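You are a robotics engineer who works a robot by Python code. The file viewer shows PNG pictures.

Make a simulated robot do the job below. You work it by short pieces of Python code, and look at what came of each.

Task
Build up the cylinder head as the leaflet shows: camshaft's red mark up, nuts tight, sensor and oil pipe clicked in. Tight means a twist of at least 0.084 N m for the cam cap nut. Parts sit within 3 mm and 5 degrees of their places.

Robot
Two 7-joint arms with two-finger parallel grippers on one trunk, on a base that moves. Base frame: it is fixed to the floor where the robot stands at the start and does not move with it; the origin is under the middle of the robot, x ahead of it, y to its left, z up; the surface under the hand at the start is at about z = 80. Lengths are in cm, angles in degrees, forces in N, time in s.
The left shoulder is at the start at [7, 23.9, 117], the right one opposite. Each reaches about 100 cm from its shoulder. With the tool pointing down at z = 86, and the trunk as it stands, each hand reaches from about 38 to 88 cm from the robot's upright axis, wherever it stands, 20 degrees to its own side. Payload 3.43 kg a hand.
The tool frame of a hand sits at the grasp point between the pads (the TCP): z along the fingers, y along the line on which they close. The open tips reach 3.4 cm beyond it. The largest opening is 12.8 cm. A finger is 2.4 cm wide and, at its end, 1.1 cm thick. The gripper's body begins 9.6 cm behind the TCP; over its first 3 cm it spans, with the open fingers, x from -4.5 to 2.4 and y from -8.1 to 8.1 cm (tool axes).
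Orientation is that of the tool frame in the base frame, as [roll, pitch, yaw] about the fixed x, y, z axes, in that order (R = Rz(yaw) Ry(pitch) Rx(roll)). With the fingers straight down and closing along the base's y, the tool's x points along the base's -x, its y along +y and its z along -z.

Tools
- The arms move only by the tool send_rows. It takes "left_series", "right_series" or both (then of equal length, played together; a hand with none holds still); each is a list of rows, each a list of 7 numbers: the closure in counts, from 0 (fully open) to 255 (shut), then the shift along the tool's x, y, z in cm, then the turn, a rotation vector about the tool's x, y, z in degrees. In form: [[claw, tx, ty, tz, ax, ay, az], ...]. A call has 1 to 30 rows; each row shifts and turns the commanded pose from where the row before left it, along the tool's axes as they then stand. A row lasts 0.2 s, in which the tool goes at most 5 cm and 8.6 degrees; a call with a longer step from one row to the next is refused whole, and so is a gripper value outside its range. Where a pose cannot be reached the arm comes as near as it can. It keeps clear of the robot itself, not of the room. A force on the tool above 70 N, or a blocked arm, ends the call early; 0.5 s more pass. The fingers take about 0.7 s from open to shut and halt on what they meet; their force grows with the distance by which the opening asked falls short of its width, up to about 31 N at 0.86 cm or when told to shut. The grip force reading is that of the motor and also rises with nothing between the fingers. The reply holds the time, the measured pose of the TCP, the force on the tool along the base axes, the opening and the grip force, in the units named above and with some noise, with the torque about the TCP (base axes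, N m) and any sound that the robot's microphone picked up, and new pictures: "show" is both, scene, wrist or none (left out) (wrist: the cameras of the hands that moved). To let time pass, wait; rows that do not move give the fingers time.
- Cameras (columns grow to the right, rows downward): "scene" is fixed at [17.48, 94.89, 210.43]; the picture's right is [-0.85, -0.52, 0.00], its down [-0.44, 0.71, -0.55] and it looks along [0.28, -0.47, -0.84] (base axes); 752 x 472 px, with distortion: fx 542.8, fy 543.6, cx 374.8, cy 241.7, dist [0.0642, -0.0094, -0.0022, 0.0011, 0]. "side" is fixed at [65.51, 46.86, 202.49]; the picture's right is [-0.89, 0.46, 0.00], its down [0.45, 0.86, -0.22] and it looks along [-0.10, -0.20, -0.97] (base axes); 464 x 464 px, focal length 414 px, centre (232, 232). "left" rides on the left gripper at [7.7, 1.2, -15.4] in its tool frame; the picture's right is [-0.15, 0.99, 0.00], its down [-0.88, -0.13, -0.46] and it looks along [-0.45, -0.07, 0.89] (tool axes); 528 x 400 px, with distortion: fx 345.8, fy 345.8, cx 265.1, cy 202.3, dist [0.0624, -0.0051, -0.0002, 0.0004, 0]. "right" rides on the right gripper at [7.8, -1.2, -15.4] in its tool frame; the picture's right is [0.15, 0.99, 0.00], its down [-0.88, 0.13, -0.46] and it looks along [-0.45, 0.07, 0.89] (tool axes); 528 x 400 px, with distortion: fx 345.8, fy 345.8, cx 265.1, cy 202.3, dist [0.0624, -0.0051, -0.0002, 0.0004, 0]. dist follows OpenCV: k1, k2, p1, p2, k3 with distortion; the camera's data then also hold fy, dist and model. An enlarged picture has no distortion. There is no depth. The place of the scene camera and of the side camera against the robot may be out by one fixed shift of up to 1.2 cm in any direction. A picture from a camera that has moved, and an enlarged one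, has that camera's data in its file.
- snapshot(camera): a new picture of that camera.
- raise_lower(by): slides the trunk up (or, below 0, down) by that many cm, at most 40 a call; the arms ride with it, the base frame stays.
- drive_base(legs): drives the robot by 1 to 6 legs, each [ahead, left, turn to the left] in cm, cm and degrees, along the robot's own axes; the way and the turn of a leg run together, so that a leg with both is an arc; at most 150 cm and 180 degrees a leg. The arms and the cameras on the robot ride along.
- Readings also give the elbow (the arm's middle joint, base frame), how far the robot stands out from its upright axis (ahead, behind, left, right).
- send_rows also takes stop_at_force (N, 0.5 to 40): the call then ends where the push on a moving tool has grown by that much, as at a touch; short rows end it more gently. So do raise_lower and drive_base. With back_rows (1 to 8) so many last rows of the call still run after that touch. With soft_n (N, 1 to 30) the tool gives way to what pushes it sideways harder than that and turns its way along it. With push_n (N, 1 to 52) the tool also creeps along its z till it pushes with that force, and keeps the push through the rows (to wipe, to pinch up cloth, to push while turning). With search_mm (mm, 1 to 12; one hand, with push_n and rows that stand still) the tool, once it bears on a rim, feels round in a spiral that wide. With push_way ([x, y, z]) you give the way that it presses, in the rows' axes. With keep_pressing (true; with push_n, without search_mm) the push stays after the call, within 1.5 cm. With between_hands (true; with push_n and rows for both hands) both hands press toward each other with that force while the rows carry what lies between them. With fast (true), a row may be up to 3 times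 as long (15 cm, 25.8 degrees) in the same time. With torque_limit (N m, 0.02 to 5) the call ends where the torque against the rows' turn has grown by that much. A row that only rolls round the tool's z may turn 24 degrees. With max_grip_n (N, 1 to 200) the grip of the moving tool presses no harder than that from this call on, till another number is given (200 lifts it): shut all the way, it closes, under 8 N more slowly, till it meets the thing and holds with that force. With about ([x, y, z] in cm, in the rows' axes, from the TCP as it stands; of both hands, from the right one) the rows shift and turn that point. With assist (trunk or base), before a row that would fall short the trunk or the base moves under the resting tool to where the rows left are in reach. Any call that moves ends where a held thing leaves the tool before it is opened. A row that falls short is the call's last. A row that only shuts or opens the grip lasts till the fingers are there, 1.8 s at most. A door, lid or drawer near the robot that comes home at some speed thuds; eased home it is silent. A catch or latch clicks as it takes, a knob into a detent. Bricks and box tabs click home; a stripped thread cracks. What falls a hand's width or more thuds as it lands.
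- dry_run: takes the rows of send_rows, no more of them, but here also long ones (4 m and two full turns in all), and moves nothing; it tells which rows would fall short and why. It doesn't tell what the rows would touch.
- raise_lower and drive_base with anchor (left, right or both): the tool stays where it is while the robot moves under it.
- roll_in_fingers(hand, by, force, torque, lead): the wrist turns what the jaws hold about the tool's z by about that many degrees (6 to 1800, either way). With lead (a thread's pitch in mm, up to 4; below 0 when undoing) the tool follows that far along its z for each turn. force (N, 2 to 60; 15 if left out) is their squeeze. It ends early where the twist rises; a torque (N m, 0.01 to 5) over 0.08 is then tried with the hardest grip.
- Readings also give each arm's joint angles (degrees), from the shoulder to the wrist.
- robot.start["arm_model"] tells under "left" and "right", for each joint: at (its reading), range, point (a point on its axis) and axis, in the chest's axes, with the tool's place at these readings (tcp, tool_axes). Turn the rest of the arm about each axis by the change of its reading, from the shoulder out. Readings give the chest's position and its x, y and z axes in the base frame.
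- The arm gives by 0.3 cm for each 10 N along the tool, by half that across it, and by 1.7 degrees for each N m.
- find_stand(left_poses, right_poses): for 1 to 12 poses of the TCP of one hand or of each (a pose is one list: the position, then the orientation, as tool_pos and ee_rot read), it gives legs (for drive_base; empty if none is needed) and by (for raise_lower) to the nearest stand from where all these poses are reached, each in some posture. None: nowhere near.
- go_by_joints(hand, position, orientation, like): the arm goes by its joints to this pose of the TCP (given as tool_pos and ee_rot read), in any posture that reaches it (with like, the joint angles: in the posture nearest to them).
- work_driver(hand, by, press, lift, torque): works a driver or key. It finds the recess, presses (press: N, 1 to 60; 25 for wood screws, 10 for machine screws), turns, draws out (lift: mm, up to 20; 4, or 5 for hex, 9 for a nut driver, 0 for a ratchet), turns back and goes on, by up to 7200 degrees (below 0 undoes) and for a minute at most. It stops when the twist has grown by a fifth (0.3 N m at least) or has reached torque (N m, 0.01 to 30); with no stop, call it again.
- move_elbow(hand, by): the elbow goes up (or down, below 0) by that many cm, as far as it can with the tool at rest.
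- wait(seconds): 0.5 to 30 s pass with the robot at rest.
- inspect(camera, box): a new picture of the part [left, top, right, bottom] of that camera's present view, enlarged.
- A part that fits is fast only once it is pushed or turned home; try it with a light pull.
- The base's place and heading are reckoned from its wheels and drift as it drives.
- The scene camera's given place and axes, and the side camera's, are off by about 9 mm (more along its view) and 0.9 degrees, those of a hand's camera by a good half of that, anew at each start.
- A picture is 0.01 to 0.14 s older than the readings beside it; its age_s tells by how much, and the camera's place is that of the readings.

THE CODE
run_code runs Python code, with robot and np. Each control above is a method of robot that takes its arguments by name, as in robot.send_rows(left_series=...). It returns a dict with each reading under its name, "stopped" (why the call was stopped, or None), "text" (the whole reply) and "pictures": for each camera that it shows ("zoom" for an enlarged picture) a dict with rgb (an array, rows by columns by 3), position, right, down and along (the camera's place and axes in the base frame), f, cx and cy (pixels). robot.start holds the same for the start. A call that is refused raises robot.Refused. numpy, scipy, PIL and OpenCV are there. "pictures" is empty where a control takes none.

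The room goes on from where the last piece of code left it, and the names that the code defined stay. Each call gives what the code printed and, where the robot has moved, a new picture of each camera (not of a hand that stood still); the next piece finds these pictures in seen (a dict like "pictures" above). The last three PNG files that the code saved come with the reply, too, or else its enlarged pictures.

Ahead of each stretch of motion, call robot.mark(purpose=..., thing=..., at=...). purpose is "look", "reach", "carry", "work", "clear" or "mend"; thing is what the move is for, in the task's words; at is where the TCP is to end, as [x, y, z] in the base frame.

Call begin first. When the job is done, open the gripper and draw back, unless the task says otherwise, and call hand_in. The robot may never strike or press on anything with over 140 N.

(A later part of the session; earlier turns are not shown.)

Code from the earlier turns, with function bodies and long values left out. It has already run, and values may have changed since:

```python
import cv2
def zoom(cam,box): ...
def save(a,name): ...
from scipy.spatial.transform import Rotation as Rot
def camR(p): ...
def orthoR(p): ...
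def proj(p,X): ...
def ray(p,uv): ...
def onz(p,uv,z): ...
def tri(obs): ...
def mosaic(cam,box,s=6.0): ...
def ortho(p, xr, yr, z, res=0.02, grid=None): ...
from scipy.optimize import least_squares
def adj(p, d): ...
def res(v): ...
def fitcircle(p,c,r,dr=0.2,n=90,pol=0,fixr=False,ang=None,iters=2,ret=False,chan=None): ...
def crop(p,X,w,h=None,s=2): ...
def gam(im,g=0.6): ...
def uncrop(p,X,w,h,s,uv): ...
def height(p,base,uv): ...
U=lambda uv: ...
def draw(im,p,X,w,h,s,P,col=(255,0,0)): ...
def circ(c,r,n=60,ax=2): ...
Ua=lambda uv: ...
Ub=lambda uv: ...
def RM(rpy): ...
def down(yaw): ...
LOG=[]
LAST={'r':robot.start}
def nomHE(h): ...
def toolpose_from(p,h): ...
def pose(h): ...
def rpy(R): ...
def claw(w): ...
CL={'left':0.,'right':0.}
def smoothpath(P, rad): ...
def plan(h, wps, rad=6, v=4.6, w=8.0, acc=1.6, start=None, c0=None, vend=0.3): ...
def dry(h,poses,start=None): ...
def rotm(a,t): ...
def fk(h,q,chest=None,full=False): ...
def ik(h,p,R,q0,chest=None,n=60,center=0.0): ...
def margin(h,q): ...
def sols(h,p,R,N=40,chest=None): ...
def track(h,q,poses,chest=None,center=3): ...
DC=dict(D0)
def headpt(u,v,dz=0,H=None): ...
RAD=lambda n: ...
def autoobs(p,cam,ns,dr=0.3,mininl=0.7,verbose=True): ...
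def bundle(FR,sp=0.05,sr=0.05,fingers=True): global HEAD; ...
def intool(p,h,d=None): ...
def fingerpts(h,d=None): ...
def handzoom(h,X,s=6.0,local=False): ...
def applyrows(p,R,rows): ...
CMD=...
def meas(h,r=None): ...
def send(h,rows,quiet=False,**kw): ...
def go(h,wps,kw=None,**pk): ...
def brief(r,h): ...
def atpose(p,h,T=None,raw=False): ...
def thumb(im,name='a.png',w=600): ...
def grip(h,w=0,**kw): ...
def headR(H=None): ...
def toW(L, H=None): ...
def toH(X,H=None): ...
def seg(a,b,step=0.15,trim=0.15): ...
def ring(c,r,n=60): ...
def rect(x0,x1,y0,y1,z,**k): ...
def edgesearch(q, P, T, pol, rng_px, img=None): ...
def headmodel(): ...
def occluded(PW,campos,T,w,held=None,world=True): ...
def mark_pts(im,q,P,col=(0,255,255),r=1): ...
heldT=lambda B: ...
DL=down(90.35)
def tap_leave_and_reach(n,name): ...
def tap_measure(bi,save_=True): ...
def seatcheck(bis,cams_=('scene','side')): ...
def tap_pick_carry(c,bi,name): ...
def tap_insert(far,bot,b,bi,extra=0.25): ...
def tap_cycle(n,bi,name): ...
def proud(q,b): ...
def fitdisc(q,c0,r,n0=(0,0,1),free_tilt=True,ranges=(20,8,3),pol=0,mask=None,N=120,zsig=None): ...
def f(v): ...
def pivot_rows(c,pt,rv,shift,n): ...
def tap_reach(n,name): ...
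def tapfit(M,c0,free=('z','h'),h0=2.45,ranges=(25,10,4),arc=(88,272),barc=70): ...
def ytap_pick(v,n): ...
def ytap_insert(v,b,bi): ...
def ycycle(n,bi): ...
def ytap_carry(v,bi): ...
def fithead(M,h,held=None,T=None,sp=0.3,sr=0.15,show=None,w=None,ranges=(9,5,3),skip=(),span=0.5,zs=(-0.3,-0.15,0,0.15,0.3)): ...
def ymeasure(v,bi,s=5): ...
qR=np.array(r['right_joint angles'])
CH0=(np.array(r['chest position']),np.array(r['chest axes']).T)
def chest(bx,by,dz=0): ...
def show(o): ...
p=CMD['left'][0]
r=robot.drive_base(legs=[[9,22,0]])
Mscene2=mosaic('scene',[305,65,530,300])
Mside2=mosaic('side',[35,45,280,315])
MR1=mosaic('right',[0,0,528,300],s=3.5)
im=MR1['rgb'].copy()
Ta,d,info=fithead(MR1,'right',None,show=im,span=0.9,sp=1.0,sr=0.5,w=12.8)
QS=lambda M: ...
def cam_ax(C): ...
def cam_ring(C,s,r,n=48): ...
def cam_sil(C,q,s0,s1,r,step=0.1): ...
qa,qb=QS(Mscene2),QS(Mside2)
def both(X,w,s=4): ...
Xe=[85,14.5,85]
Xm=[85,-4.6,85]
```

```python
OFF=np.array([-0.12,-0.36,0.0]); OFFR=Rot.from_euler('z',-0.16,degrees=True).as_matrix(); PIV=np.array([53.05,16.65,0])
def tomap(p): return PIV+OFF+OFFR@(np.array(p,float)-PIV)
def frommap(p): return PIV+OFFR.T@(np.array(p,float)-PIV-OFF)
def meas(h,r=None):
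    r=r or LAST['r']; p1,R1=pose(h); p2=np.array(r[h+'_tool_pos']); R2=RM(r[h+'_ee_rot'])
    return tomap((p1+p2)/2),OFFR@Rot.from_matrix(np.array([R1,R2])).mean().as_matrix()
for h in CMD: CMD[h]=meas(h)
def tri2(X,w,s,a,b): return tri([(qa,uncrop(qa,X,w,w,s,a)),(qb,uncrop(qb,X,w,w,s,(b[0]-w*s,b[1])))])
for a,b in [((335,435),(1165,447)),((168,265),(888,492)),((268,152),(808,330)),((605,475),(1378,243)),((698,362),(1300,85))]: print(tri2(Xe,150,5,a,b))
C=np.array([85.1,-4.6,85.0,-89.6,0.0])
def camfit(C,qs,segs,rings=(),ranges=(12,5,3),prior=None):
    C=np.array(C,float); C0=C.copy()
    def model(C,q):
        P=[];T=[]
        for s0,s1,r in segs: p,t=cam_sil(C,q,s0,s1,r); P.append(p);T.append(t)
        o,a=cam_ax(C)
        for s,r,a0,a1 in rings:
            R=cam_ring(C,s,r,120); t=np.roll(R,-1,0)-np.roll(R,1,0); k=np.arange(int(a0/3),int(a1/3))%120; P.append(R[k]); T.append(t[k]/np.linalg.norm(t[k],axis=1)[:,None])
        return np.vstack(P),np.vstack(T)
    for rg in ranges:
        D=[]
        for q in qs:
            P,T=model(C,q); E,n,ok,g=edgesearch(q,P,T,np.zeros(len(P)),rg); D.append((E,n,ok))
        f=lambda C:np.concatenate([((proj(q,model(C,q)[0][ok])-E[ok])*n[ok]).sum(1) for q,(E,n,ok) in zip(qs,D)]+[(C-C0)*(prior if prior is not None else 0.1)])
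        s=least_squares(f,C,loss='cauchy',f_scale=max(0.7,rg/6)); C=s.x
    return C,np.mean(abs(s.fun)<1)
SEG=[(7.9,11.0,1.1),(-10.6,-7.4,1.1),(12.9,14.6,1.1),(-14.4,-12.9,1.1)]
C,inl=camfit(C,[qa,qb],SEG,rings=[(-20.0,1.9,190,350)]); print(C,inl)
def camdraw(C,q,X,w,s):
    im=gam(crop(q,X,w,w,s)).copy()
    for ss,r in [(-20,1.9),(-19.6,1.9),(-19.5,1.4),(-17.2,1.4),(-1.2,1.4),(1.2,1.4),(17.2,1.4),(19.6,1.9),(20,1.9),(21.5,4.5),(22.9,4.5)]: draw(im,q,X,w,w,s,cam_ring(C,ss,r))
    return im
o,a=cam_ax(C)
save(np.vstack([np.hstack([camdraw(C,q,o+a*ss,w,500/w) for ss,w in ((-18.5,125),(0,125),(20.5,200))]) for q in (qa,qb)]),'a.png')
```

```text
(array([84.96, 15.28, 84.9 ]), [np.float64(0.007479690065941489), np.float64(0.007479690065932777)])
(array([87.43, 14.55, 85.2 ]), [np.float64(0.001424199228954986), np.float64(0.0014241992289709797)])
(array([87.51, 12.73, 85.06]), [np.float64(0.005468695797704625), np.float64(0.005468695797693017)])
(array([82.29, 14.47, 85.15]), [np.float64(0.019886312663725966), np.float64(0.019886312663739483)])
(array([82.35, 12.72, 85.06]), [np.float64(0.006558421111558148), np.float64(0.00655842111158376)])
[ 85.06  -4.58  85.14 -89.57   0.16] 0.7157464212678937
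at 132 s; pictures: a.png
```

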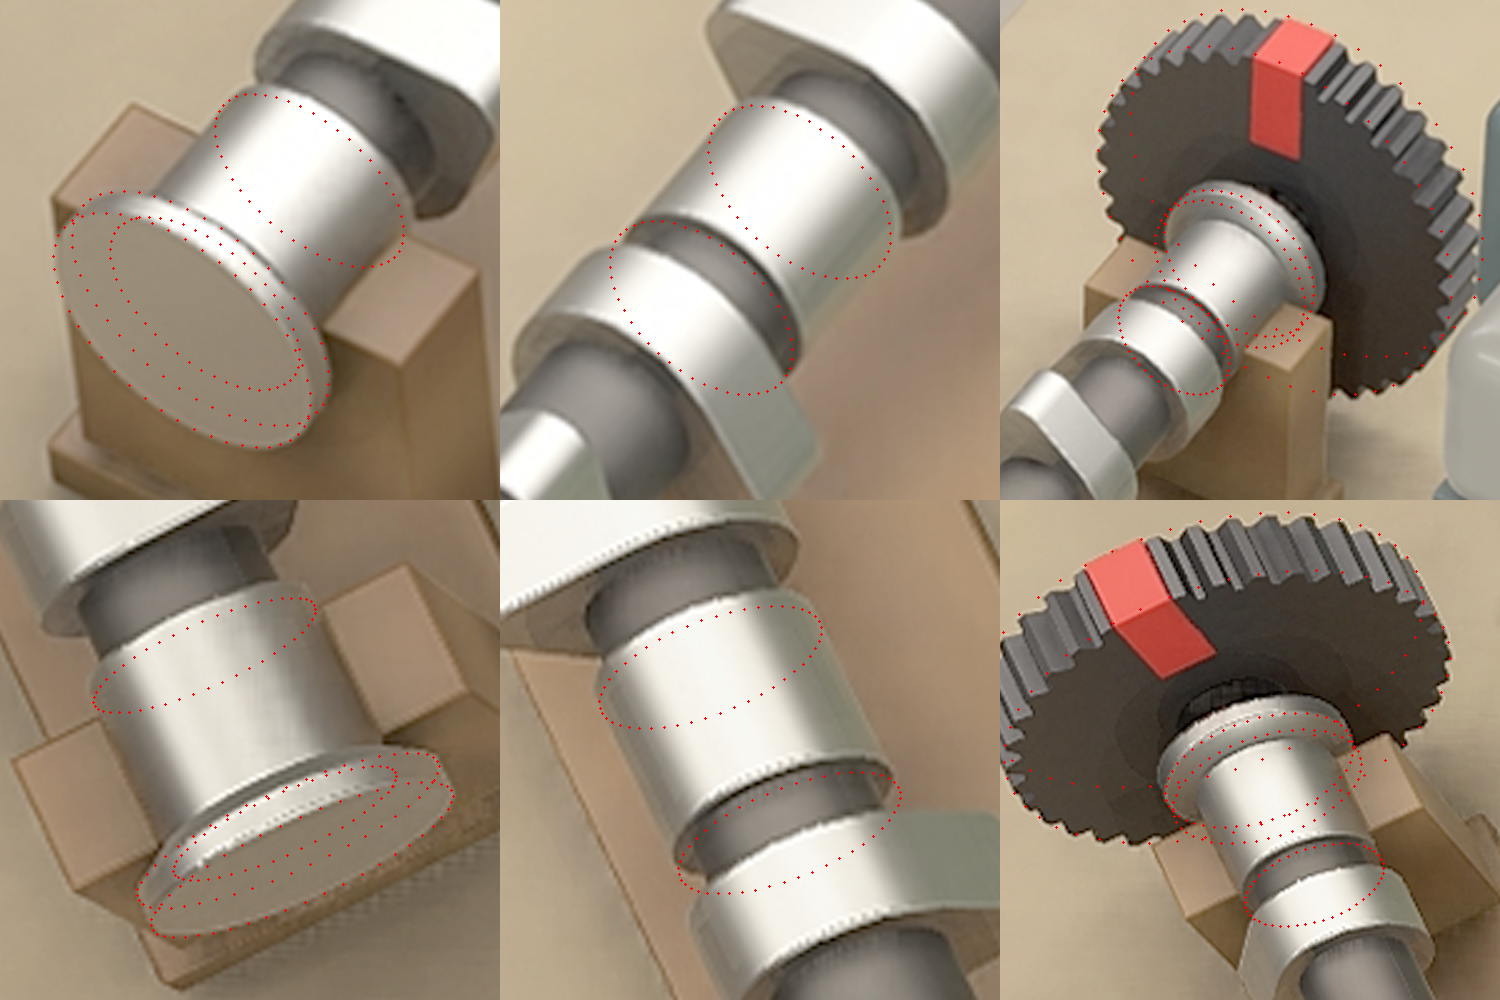

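```python
C=np.array([85.06,-4.78,85.14,-89.57,0.0]); o,a=cam_ax(C); G=o+8.5*a; print(G)
r=LAST['r']; CHEST=(np.array(r['chest position'])+[0.5,0.05,-0.2],np.array(r['chest axes']).T); qR=np.array(r['right_joint angles'])
tgt=np.array([G[0],G[1],94.0]); q1,e=ik('right',tgt,down(-89.57),[92,35,-95,50,-87,78,116],center=3); print(q1.round(0),e)
for t in np.linspace(0,1,6):
    p,R,pts,_=fk('right',qR+(q1-qR)*t,full=True); print(round(t,2),p.round(0),R[:,2].round(2),'elbow',pts[3].round(0))
robot.mark(purpose='reach',thing='camshaft',at=[G[0],G[1],87.35])
if e<0.05:
    r=robot.go_by_joints(hand='right',position=frommap(tgt).tolist(),orientation=[180,0,-89.41],like=q1.tolist()); LOG.append(r); LAST['r']=r
    CMD['right']=(tgt,down(-89.57)); brief(r,'right'); print(meas('right')[0],rpy(meas('right')[1]))
    M=mosaic('right',[150,0,390,290],s=4); q=atpose(M,'right'); im=M['rgb'].copy()
    for ss,rr in [(-1.2,1.4),(1.2,1.4),(7.1,1.5),(11.3,1.5),(12.7,1.5),(17.2,1.4),(19.6,1.4)]: mark_pts(im,q,cam_ring(C,ss,rr),(255,0,0))
    thumb(im,w=800)
```

```text
[ 85.12 -13.28  85.14]
[ 95.  35. -98.  60. -84.  87. 114.] 1.557435979110557e-06
0.0 [ 53.  16. 120.] [ 0. -0. -1.] elbow [ 56. -13. 128.]
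0.2 [ 60.  16. 117.] [-0.08  0.07 -0.99] elbow [ 56. -16. 126.]
0.4 [ 68.  13. 112.] [-0.1   0.12 -0.99] elbow [ 56. -18. 124.]
0.6 [ 76.   8. 107.] [-0.08  0.14 -0.99] elbow [ 55. -20. 123.]
0.8 [ 82.  -1. 100.] [-0.04  0.1  -0.99] elbow [ 54. -22. 121.]
1.0 [ 85. -13.  94.] [ 0. -0. -1.] elbow [ 53. -24. 119.]
t=137.7 stop=None pos=[85.33, -12.79, 94.08] cmd=[ 85.12 -13.28  94.  ] rot=[179.8, 0.0, -89.3] F=[-0.5, -0.3, -0.2] T=[-0.01, 0.01, -0.01] w=12.8 gf=0.0 J=[93, 35, -95, 60, -86, 88, 114]
[ 85.15 -13.32  94.08] [179.82   0.09 -89.45]
at 138 s; pictures: scene, right, side, a.png
```

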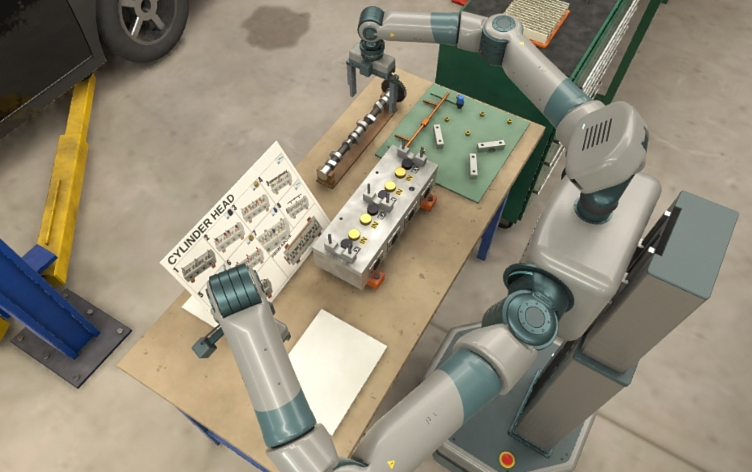

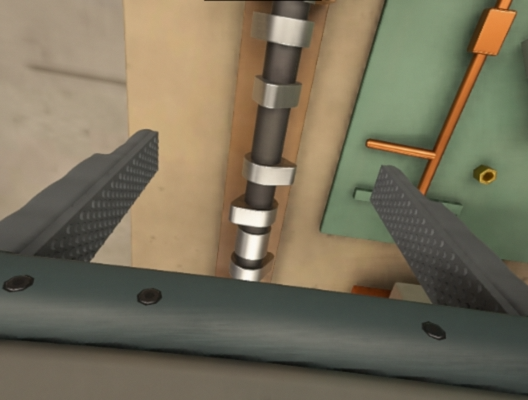

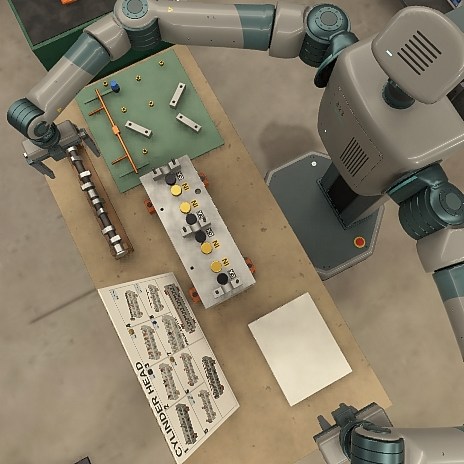

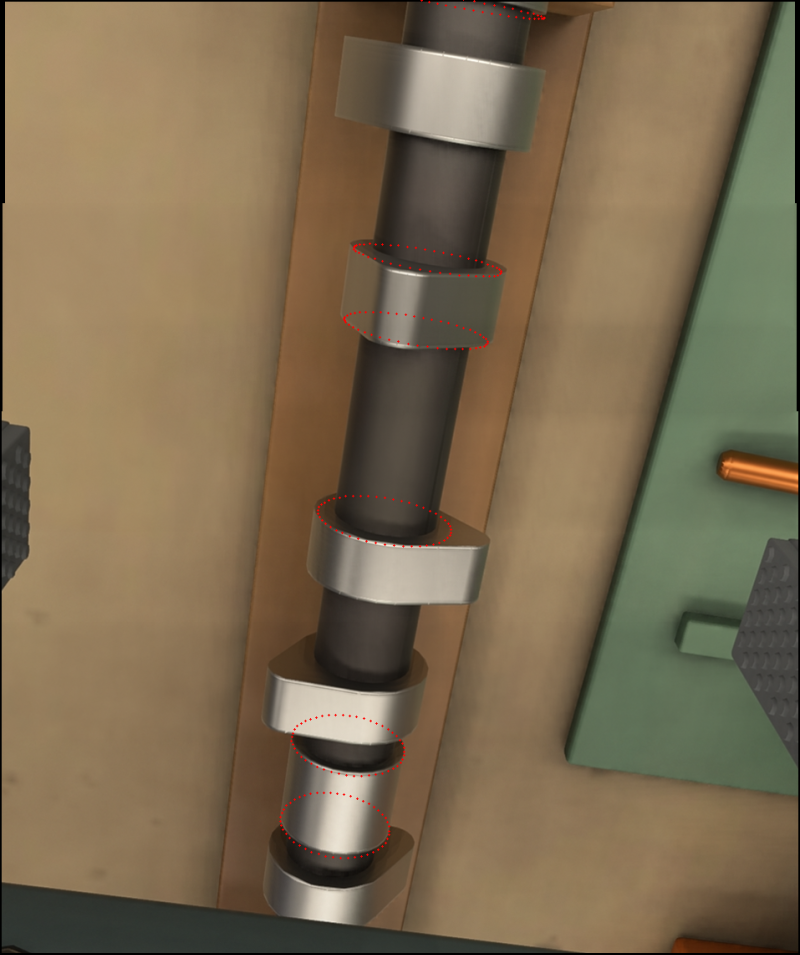

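```python
DC_=down(-89.57)
r=go('right',[([G[0]-0.03,G[1],87.35],DC_)],v=1.8,acc=0.8)
M=mosaic('right',[200,60,340,260],s=5); q=atpose(M,'right')
Cs,inl=camfit(C,[q],[(7.7,10.6,1.1),(3.9,5.0,1.1),(13.2,14.6,1.1)],rings=[(7.1,1.5,40,140),(12.7,1.5,20,60)],prior=np.array([.1,.1,.1,1,5])); print(Cs-C,inl)
if abs(Cs-C)[:3].max()<0.35:
    r=grip('right',0)
    robot.mark(purpose='carry',thing='camshaft',at=[62.67,28.35,96.7])
    r=send('right',[[255.,0,0,-dz,0,0,0] for dz in (0.3,0.6,0.7,0.5,0.2,0,0,0)])
Ms=mosaic('scene',[310,70,415,195]); thumb(Ms['rgb'],w=630)
```

```text
t=139.3 stop=None pos=[85.33, -12.92, 87.32] cmd=[ 85.09 -13.28  87.35] rot=[179.9, 0.0, -89.3] F=[-0.3, 0.7, -0.2] T=[0.04, 0.04, 0.01] w=12.8 gf=0.1 J=[89, 35, -98, 59, -86, 82, 114]
[ 0.05 -0.27  0.62 -0.1   0.01] 0.8380281690140845
at 139 s; pictures: scene, right, side, a.png
```

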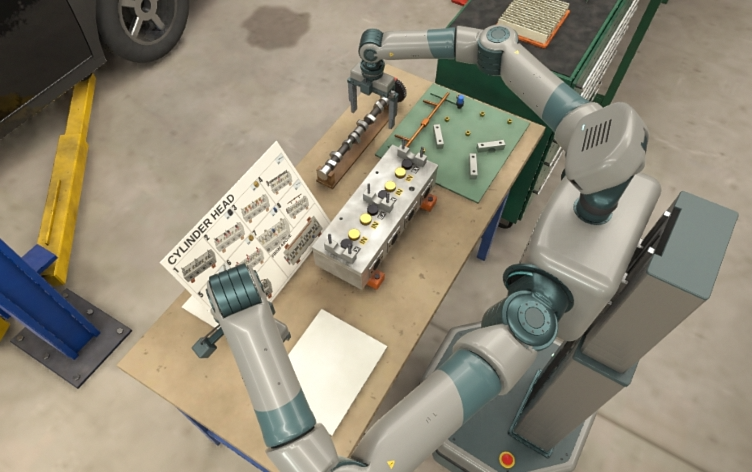

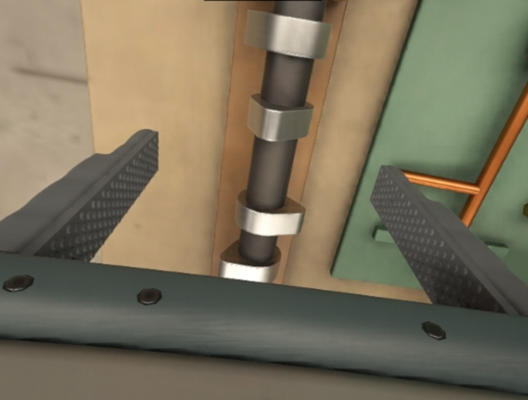

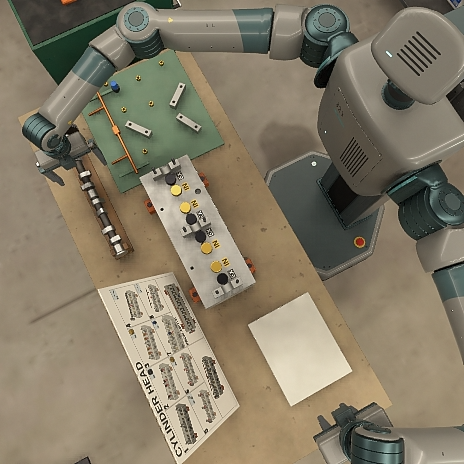

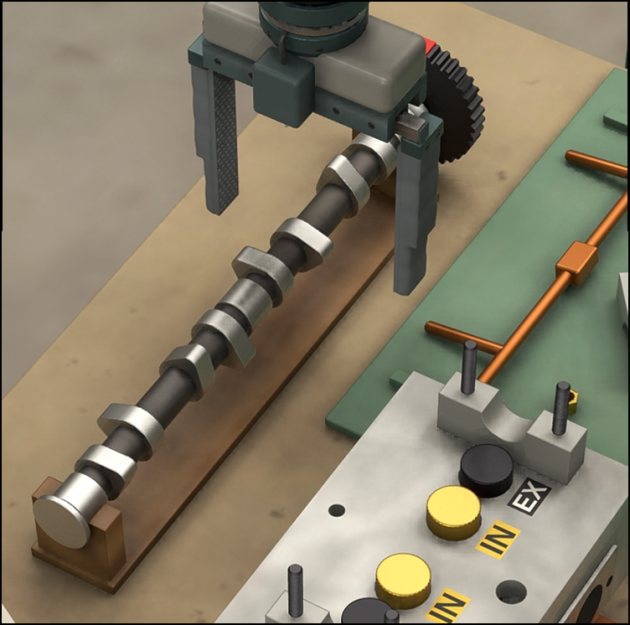

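```python
M=mosaic('right',[190,0,350,285],s=5); q=atpose(M,'right')
RINGS=[(7.1,1.5,50,170),(5.7,1.5,50,170),(3.5,1.5,50,130),(14.9,1.5,20,100),(16.3,1.5,20,100)]
for rr in (1.1,1.15):
    SEGH=[(7.7,10.6,rr),(3.9,5.0,rr),(13.2,14.6,rr)]
    Cs,inl=camfit(C,[q],SEGH,rings=RINGS,prior=np.array([.1,.1,.1,1,30])); print(rr,Cs-C,inl)
im=gam(M['rgb']).copy()
for ss in (2.1,3.5,5.7,7.1,11.3,12.7,14.9,16.3): mark_pts(im,q,cam_ring(Cs,ss,1.5),(255,0,0))
mark_pts(im,q,cam_sil(Cs,q,3,17,1.15,0.3)[0],(0,255,0)); thumb(im,w=500)
qs=QS(Ms); im=gam(Ms['rgb']).copy(); p,R=CMD['right']
u,v=proj(qs,p+R@[0,0,3])[0]; im=crop(qs,p+R@[0,0,2.5],300,180,4).copy()
for zt,col in ((3.4,(0,255,0)),(3.7,(255,0,0))):
    P=np.array([[x,y,zt] for x in np.linspace(-1.05,1.25,8) for y in (-6.45,-7.4,6.45,7.4)]); draw(im,qs,p+R@[0,0,2.5],300,180,4,p+P@R.T,col)
save(im,'b.png')
```

```text
1.1 [ 0.04  0.    0.07 -0.14  0.36] 0.4925925925925926
1.15 [ 0.01  0.02  0.09 -0.08 -0.  ] 0.5111111111111111
at 139 s; pictures: a.png, b.png
```

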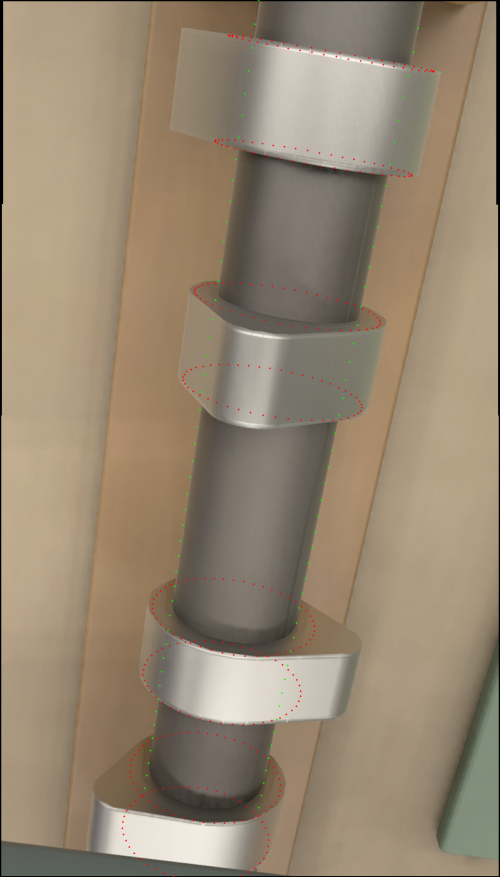

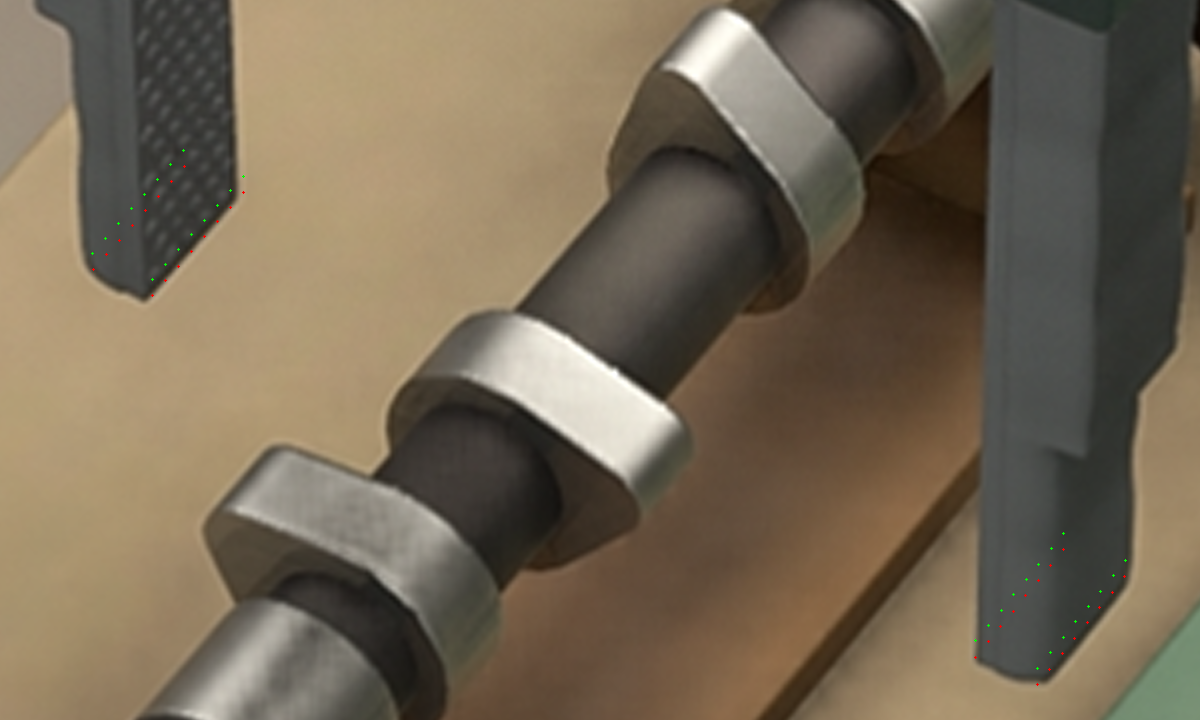

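```python
C_tool=((cam_ax(Cs)[0]-CMD['right'][0])@CMD['right'][1]); print(C_tool)
r=grip('right',0)
robot.mark(purpose='carry',thing='camshaft',at=[62.67,28.35,96.7])
r=send('right',[[255.,0,0,-dz,0,0,0] for dz in (0.3,0.6,0.7,0.5,0.2)])
Ms=mosaic('scene',[310,70,415,195]); thumb(Ms['rgb'],w=630)
```

```text
[-8.52 -0.04  2.12]
t=140.7 stop=None pos=[85.36, -12.91, 87.32] cmd=[ 85.09 -13.28  87.35] rot=[179.7, -0.1, -89.3] F=[1.2, 0.5, 0.0] T=[0.02, -0.05, -0.06] w=2.27 gf=31.2 J=[89, 34, -98, 59, -86, 82, 113]
t=142.6 stop=None pos=[85.15, -12.95, 89.47] cmd=[ 85.09 -13.28  89.65] rot=[179.9, 0.2, -89.3] F=[0.0, 2.0, -19.1] T=[-0.2, -0.02, -0.01] w=2.27 gf=30.7 J=[91, 35, -97, 61, -86, 84, 114]
at 143 s; pictures: scene, right, side, a.png
```

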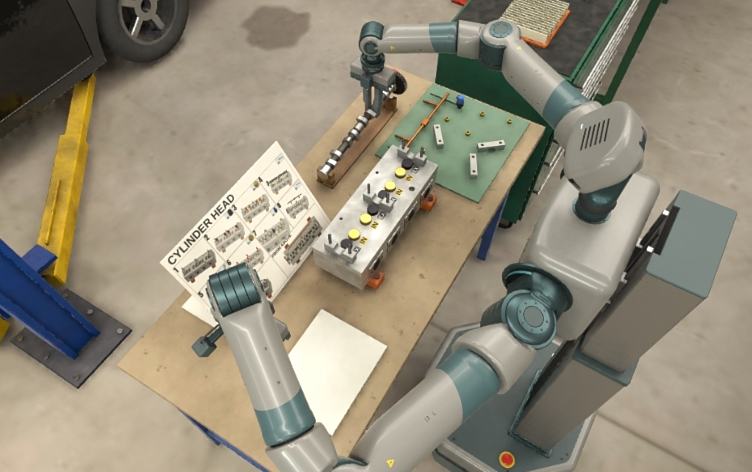

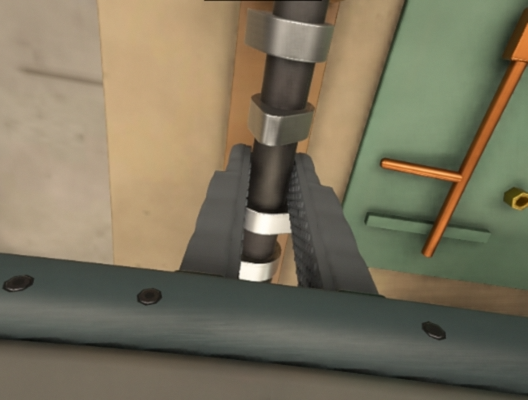

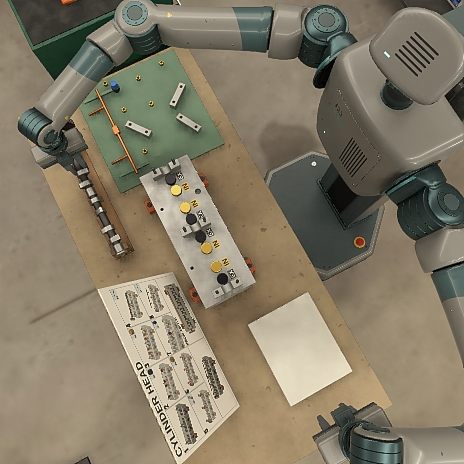

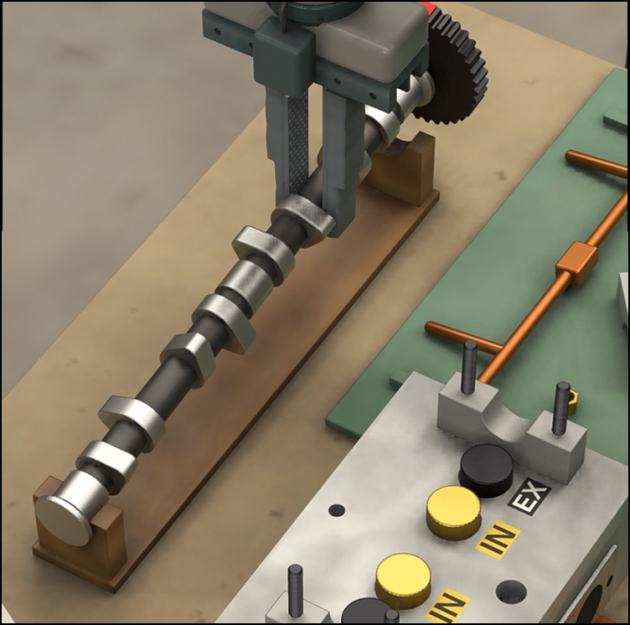

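```python
r=robot.wait(seconds=1.0); LOG.append(r); LAST['r']=r; brief(r,'right')
M=mosaic('right',[190,0,350,285],s=5); q=atpose(M,'right',meas('right'))
Ct=C.copy(); Ct[2]+=1.45; Ct[4]=4.3
SEGH=[(7.7,10.6,1.14),(3.9,5.0,1.14),(13.2,14.6,1.14)]
Cs2,inl=camfit(Ct,[q],[(9.9,10.9,1.14),(13.2,14.6,1.14),(16.5,17,1.14)],rings=[(7.1,1.5,60,120),(5.7,1.5,60,120),(14.9,1.5,20,100),(16.3,1.5,20,100)],prior=np.array([.1,.1,.1,1,3]),ranges=(20,8,3)); print(Cs2,inl)
p,R=meas('right'); o2,a2=cam_ax(Cs2); print('grip point in tool',(o2+8.5*a2-p)@R)
im=gam(M['rgb']).copy()
for ss in (2.1,3.5,5.7,7.1,11.3,12.7,14.9,16.3): mark_pts(im,q,cam_ring(Cs2,ss,1.5),(255,0,0))
thumb(im,w=600)
# lobe profiles, from the earlier scene view, on planes across the shaft
def section(q,C,s,half=3.0,res=0.025):
    o,a=cam_ax(C); g=np.arange(-half,half,res); X,Z=np.meshgrid(g,-g); e1=np.cross([0,0,1.],a); e1/=np.linalg.norm(e1)
    P=o+s*a+X[...,None]*e1+Z[...,None]*np.array([0,0,1.]); uv=proj(q,P.reshape(-1,3)).astype(np.float32).reshape(X.shape+(2,))
    im=gam(cv2.remap(q['rgb'],uv[...,0],uv[...,1],cv2.INTER_CUBIC)).copy(); c=int(half/res); cv2.circle(im,(c,c),int(1.5/res),(255,0,0),1); cv2.circle(im,(c,c),int(2.3/res),(0,255,0),1); cv2.putText(im,str(s),(5,15),0,0.5,(255,255,0),1); return im
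save(np.vstack([np.hstack([section(qa,C,s-0.7) for s in ss]) for ss in ((2.8,6.4,12,15.6),(-2.8,-6.4,-12,-15.6))]),'b.png')
```

```text
t=143.6 stop=None pos=[85.24, -12.95, 89.81] cmd=[ 85.09 -13.28  89.65] rot=[179.9, 0.1, -89.3] F=[0.1, 1.0, -17.8] T=[-0.19, -0.03, 0.0] w=2.27 gf=31.3 J=[91, 36, -97, 61, -86, 84, 115]
[ 84.96  -4.81  86.87 -89.64   4.7 ] 0.6305732484076433
grip point in tool [-0.02  0.    2.23]
at 144 s; pictures: scene, side, a.png, b.png
```

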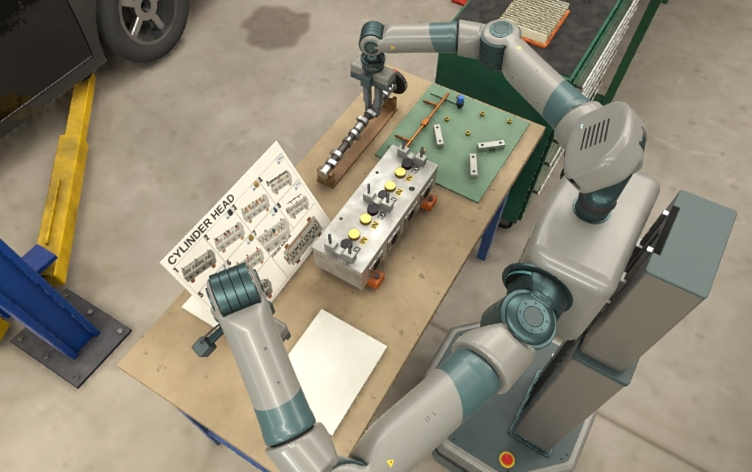

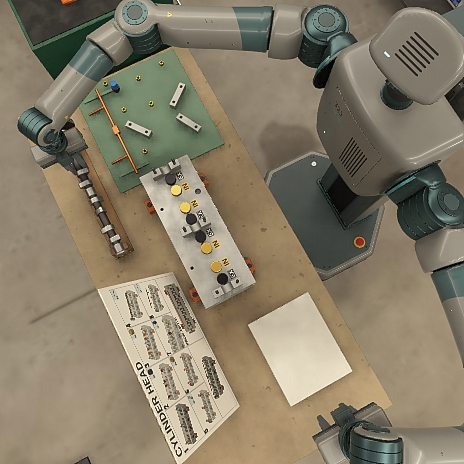

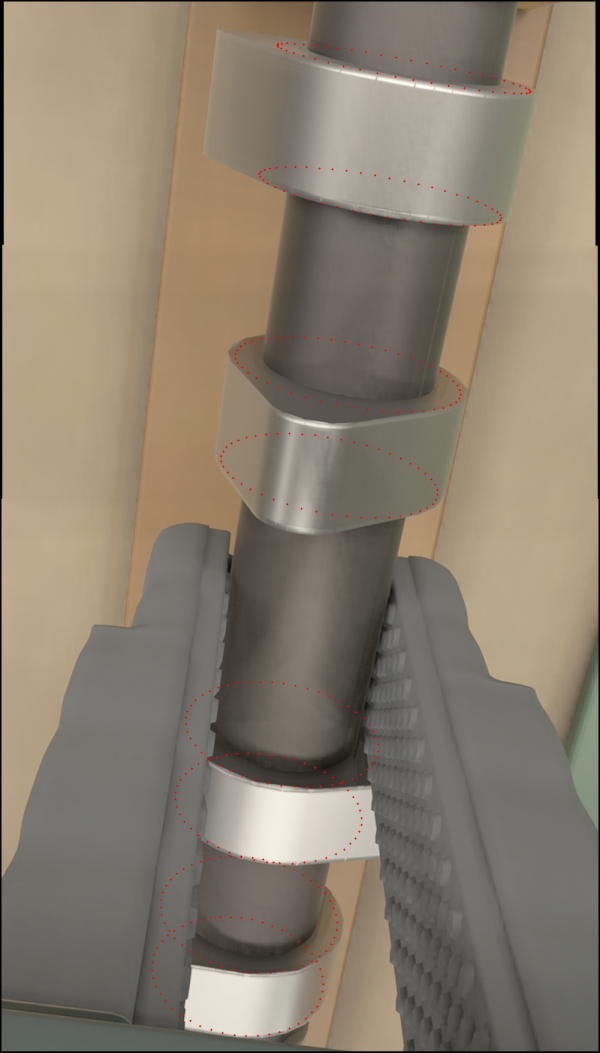

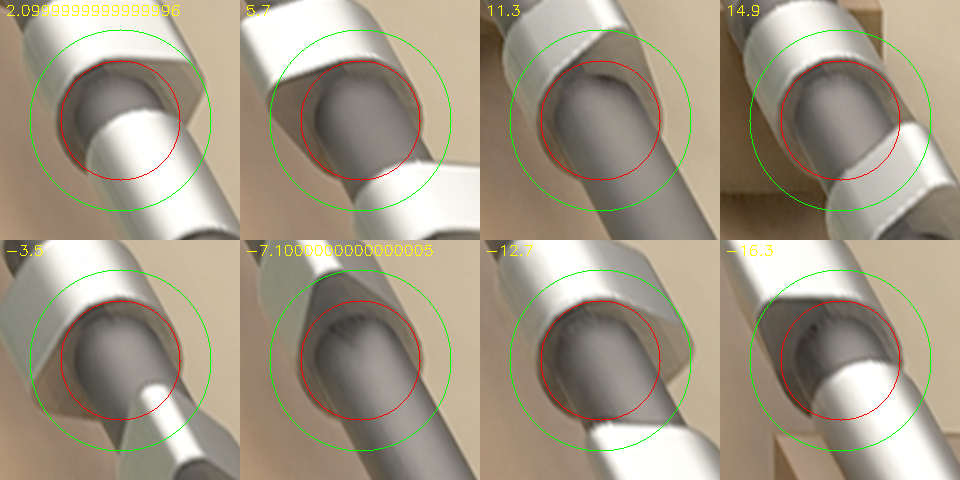

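```python
def lean(yaw,th):  # hand body leans toward its own +x
    return down(yaw)@Rot.from_euler('y',-th,degrees=True).as_matrix()
print(lean(-90,30)[:,2])
r=LAST['r']; qR=np.array(r['right_joint angles']); CHEST=(np.array(r['chest position'])+[0.4,-0.3,-0.2],np.array(r['chest axes']).T)
def tcp_for(G,R,zt=1.8): return np.array(G,float)-R@np.array([0.12,0,zt])
TH=36
for dz in (0,10,18,26):
    ch=(CHEST[0]+[0,0,dz],CHEST[1])
    for path in ([([85.1,-14,85.2],-89.6),([85.1,-14,95],-89.6),([75,-12,105],-70),([62,-5,106],-30),([58,5,106],10),([58,17,106],50),([62.7,29,104],90.5),([62.7,29,94.5],90.5)],):
        o=track('right',qR,[(tcp_for(g,lean(y,TH)),lean(y,TH)) for g,y in path],ch,center=6); print(dz); show(o)
```

```text
[-0.    0.5  -0.87]
0
    [79, 38, -82, 40, -60, 84, 87] 0.0 31 [52, -27, 110]
    [87, 40, -83, 44, -60, 90, 94] 0.0 25 [51, -28, 115]
    [96, 48, -85, 65, -54, 100, 93] 0.0 15 [47, -32, 120]
    [102, 47, -93, 88, -47, 106, 78] 0.0 9 [47, -32, 123]
    [108, 29, -102, 93, -45, 108, 56] 0.0 7 [54, -21, 128]
    [115, 4, -109, 87, -49, 109, 26] 0.0 6 [56, -3, 133]
    [117, -17, -112, 73, -62, 107, -12] 0.0 6 [53, 12, 133]
    [109, -18, -117, 74, -67, 101, -8] 0.0 5 [55, 13, 128]
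10
    [72, 31, -80, 24, -61, 83, 76] 0.0 22 [53, -22, 115]
    [78, 38, -81, 40, -61, 84, 87] 0.0 31 [52, -26, 120]
    [86, 49, -83, 67, -58, 93, 89] 0.0 22 [47, -33, 124]
    [91, 48, -91, 90, -55, 100, 75] 0.0 15 [48, -32, 127]
    [98, 30, -101, 95, -55, 103, 56] 0.0 12 [55, -21, 131]
    [104, 5, -109, 89, -57, 104, 29] 0.0 11 [59, -3, 136]
    [106, -17, -114, 74, -71, 104, -7] 0.0 6 [56, 13, 136]
    [97, -18, -118, 72, -77, 99, -6] 0.0 5 [56, 14, 129]
18
    [67, 20, -78, 2, -61, 83, 62] 1.75 0 [55, -14, 119]
    [72, 33, -79, 29, -63, 83, 79] 0.18 8 [53, -23, 123]
    [78, 48, -81, 65, -61, 89, 85] 0.0 26 [47, -32, 128]
    [82, 48, -90, 89, -61, 96, 72] 0.0 19 [48, -32, 130]
    [89, 29, -101, 94, -62, 100, 54] 0.0 15 [56, -21, 133]
    [96, 4, -110, 88, -65, 102, 30] 0.0 13 [60, -3, 137]
    [97, -17, -116, 72, -78, 102, -5] 0.0 6 [57, 13, 137]
    [86, -19, -119, 66, -85, 99, -6] 0.0 4 [56, 14, 130]
26
    [62, 19, -75, 2, -61, 77, 59] 4.53 0 [54, -14, 123]
    [69, 20, -76, 2, -63, 85, 62] 2.77 0 [55, -15, 128]
    [71, -23, -92, 2, -78, 115, -41] 61.32 0 [53, 17, 129]
    [53, -23, -106, 2, -89, 115, -78] 59.13 0 [47, 17, 118]
    [29, -23, -118, 2, -101, 115, -122] 64.85 0 [34, 17, 108]
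    [-37, -23, -53, 2, -38, 88, -172] 144.02 0 [-5, 17, 111]
    [24, -21, -24, 17, -6, 109, -156] 69.8 0 [35, 14, 107]
    [33, -23, 17, 17, 44, 111, -103] 51.92 0 [41, 13, 111]
at 144 s; pictures: none, as the robot has not moved
```

```python
robot.mark(purpose='mend',thing='camshaft',at=[85.1,-14.8,86.8])
r=send('right',[[255.,0,0,dz,0,0,0] for dz in (0.3,0.6,0.6,0.45,0.25,0.1)])
r=grip('right',5.8)
M=mosaic('right',[190,0,350,285],s=5); q=atpose(M,'right')
Cs,inl=camfit(C,[q],SEGH,rings=RINGS,prior=np.array([.1,.1,.1,1,30])); print(Cs-C,inl)
o,a=cam_ax(Cs); G=o+9.16*a; R28=lean(-89.6,28); T28=tcp_for(G,R28); print(G,T28)
print(dry('right',[(T28,R28)],start=CMD['right'])['text'])
if abs(Cs-C)[:3].max()<0.4:
    p0,R0=CMD['right']; g0=p0+R0@[0.12,0,1.8]; rows=[]; pp,RR=p0,R0
    for t in (0.1,0.3,0.55,0.78,0.94,1.0):
        Rn=lean(-89.6,28*t); pn=tcp_for(g0+(G-g0)*t,Rn); rows.append([CL['right']]+list(map(float,(pn-pp)@RR))+list(map(float,Rot.from_matrix(RR.T@Rn).as_rotvec(degrees=True)))); pp,RR=pn,Rn
    r=send('right',rows)
    M=mosaic('right',[190,0,350,285],s=5); q=atpose(M,'right'); im=gam(M['rgb']).copy()
    for ss in (3.5,7.1,12.7,16.3): mark_pts(im,q,cam_ring(Cs,ss,1.5),(255,0,0))
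    thumb(im,w=500)
    Ms=mosaic('scene',[345,75,410,135]); qs=QS(Ms); im=crop(qs,G,200,200,4).copy(); p,R=CMD['right']
    P=np.array([[x,y,3.7] for x in np.linspace(-1.05,1.25,8) for y in (-2.95,2.95)]); draw(im,qs,G,200,200,4,p+P@R.T); save(im,'b.png')
```

```text
t=145.3 stop=None pos=[85.18, -12.82, 87.51] cmd=[ 85.09 -13.28  87.35] rot=[179.8, 0.6, -89.4] F=[-0.4, -0.8, -13.7] T=[0.24, -0.02, -0.02] w=2.27 gf=31.2 J=[89, 35, -97, 60, -86, 82, 114]
t=146.7 stop=None pos=[85.25, -12.9, 87.37] cmd=[ 85.09 -13.28  87.35] rot=[180.0, 0.0, -89.5] F=[-0.4, 0.2, -1.1] T=[-0.04, -0.02, 0.01] w=5.75 gf=0.0 J=[89, 35, -97, 60, -87, 82, 114]
[ 0.01  0.02  0.02 -0.07 -0.01] 0.6605166051660517
[ 85.13 -13.92  85.15] [ 85.13 -14.66  86.8 ]
every row is in reach
t=148.2 stop=None pos=[85.32, -14.13, 86.83] cmd=[ 85.13 -14.66  86.8 ] rot=[179.9, 28.0, -89.2] F=[-0.4, -1.1, -0.5] T=[0.0, 0.0, -0.01] w=5.75 gf=0.0 J=[81, 38, -84, 44, -67, 83, 92]
at 148 s; pictures: scene, right, side, a.png, b.png
```

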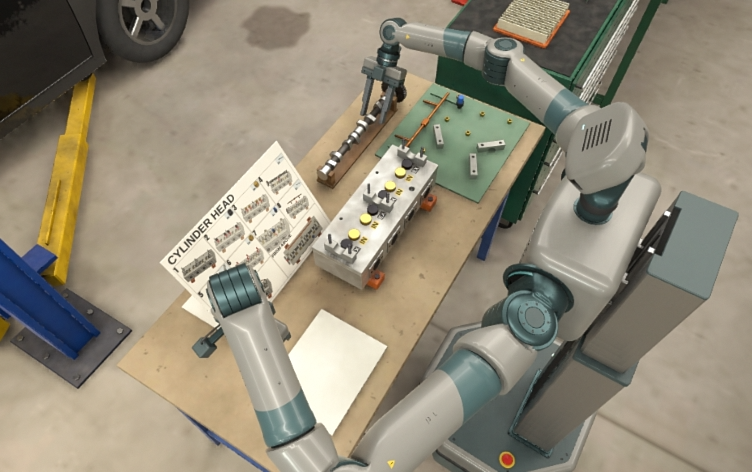

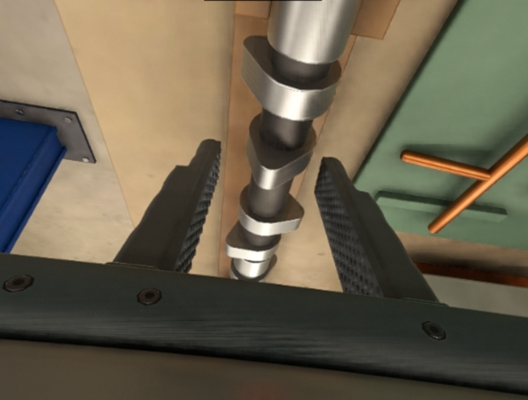

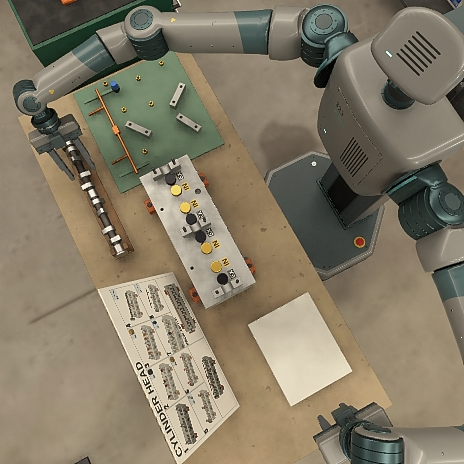

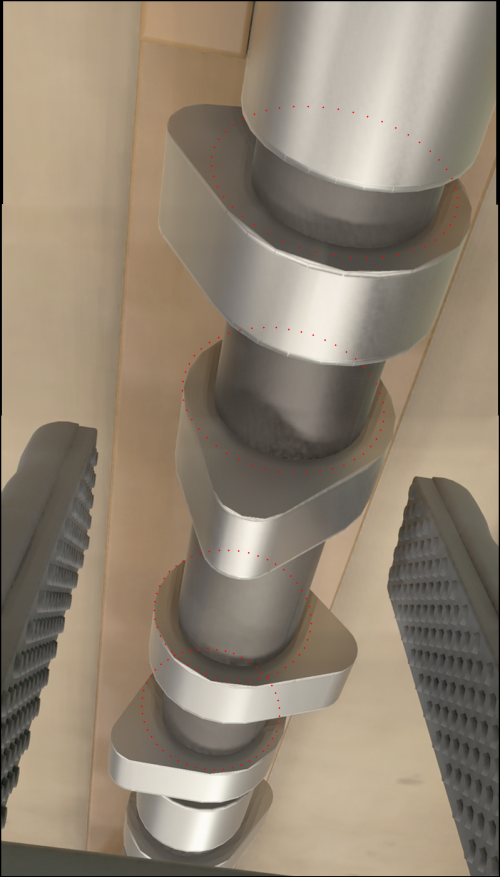

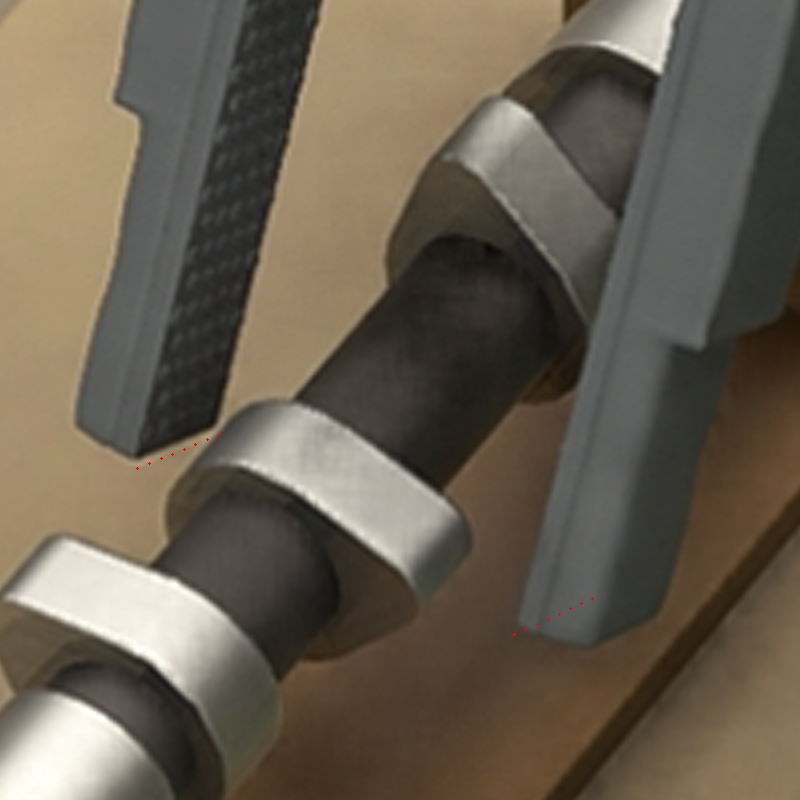

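```python
def rows_through(h,poses,c=None):
    pp,RR=CMD[h]; rows=[]
    for pn,Rn in poses:
        rows.append([CL[h] if c is None else c]+list(map(float,(pn-pp)@RR))+list(map(float,Rot.from_matrix(RR.T@Rn).as_rotvec(degrees=True)))); pp,RR=pn,Rn
    return rows
r=grip('right',0)
if 2.15<r['right_grip_width']<2.36:
    robot.mark(purpose='carry',thing='camshaft',at=[62.67,29.9,96.0])
    ps=[]
    for th,dz in ((29.5,0),(31.5,0.1),(33.5,0.3),(35,0.6),(36,0.95),(36.5,1.3),(36.5,1.5)):
        Rn=lean(-89.6,th); ps.append((tcp_for(G+[0,0,dz],Rn),Rn))
    r=send('right',rows_through('right',ps)+[[255.,0,0,0,0,0,0]]*3)
Ms=mosaic('scene',[310,70,415,195]); thumb(Ms['rgb'],w=630)
```

```text
t=149.0 stop=None pos=[85.42, -14.24, 86.92] cmd=[ 85.13 -14.66  86.8 ] rot=[179.8, 28.1, -89.4] F=[-1.9, -1.0, 0.4] T=[0.02, 0.06, -0.07] w=2.24 gf=30.9 J=[81, 38, -84, 45, -67, 83, 93]
t=151.1 stop=None pos=[85.44, -14.55, 87.6] cmd=[ 85.13 -14.89  88.17] rot=[179.9, 34.7, -89.2] F=[-0.3, 1.3, -19.7] T=[-1.07, 0.03, -0.01] w=2.24 gf=30.6 J=[80, 38, -81, 40, -62, 86, 88]
at 151 s; pictures: scene, right, side, a.png
```

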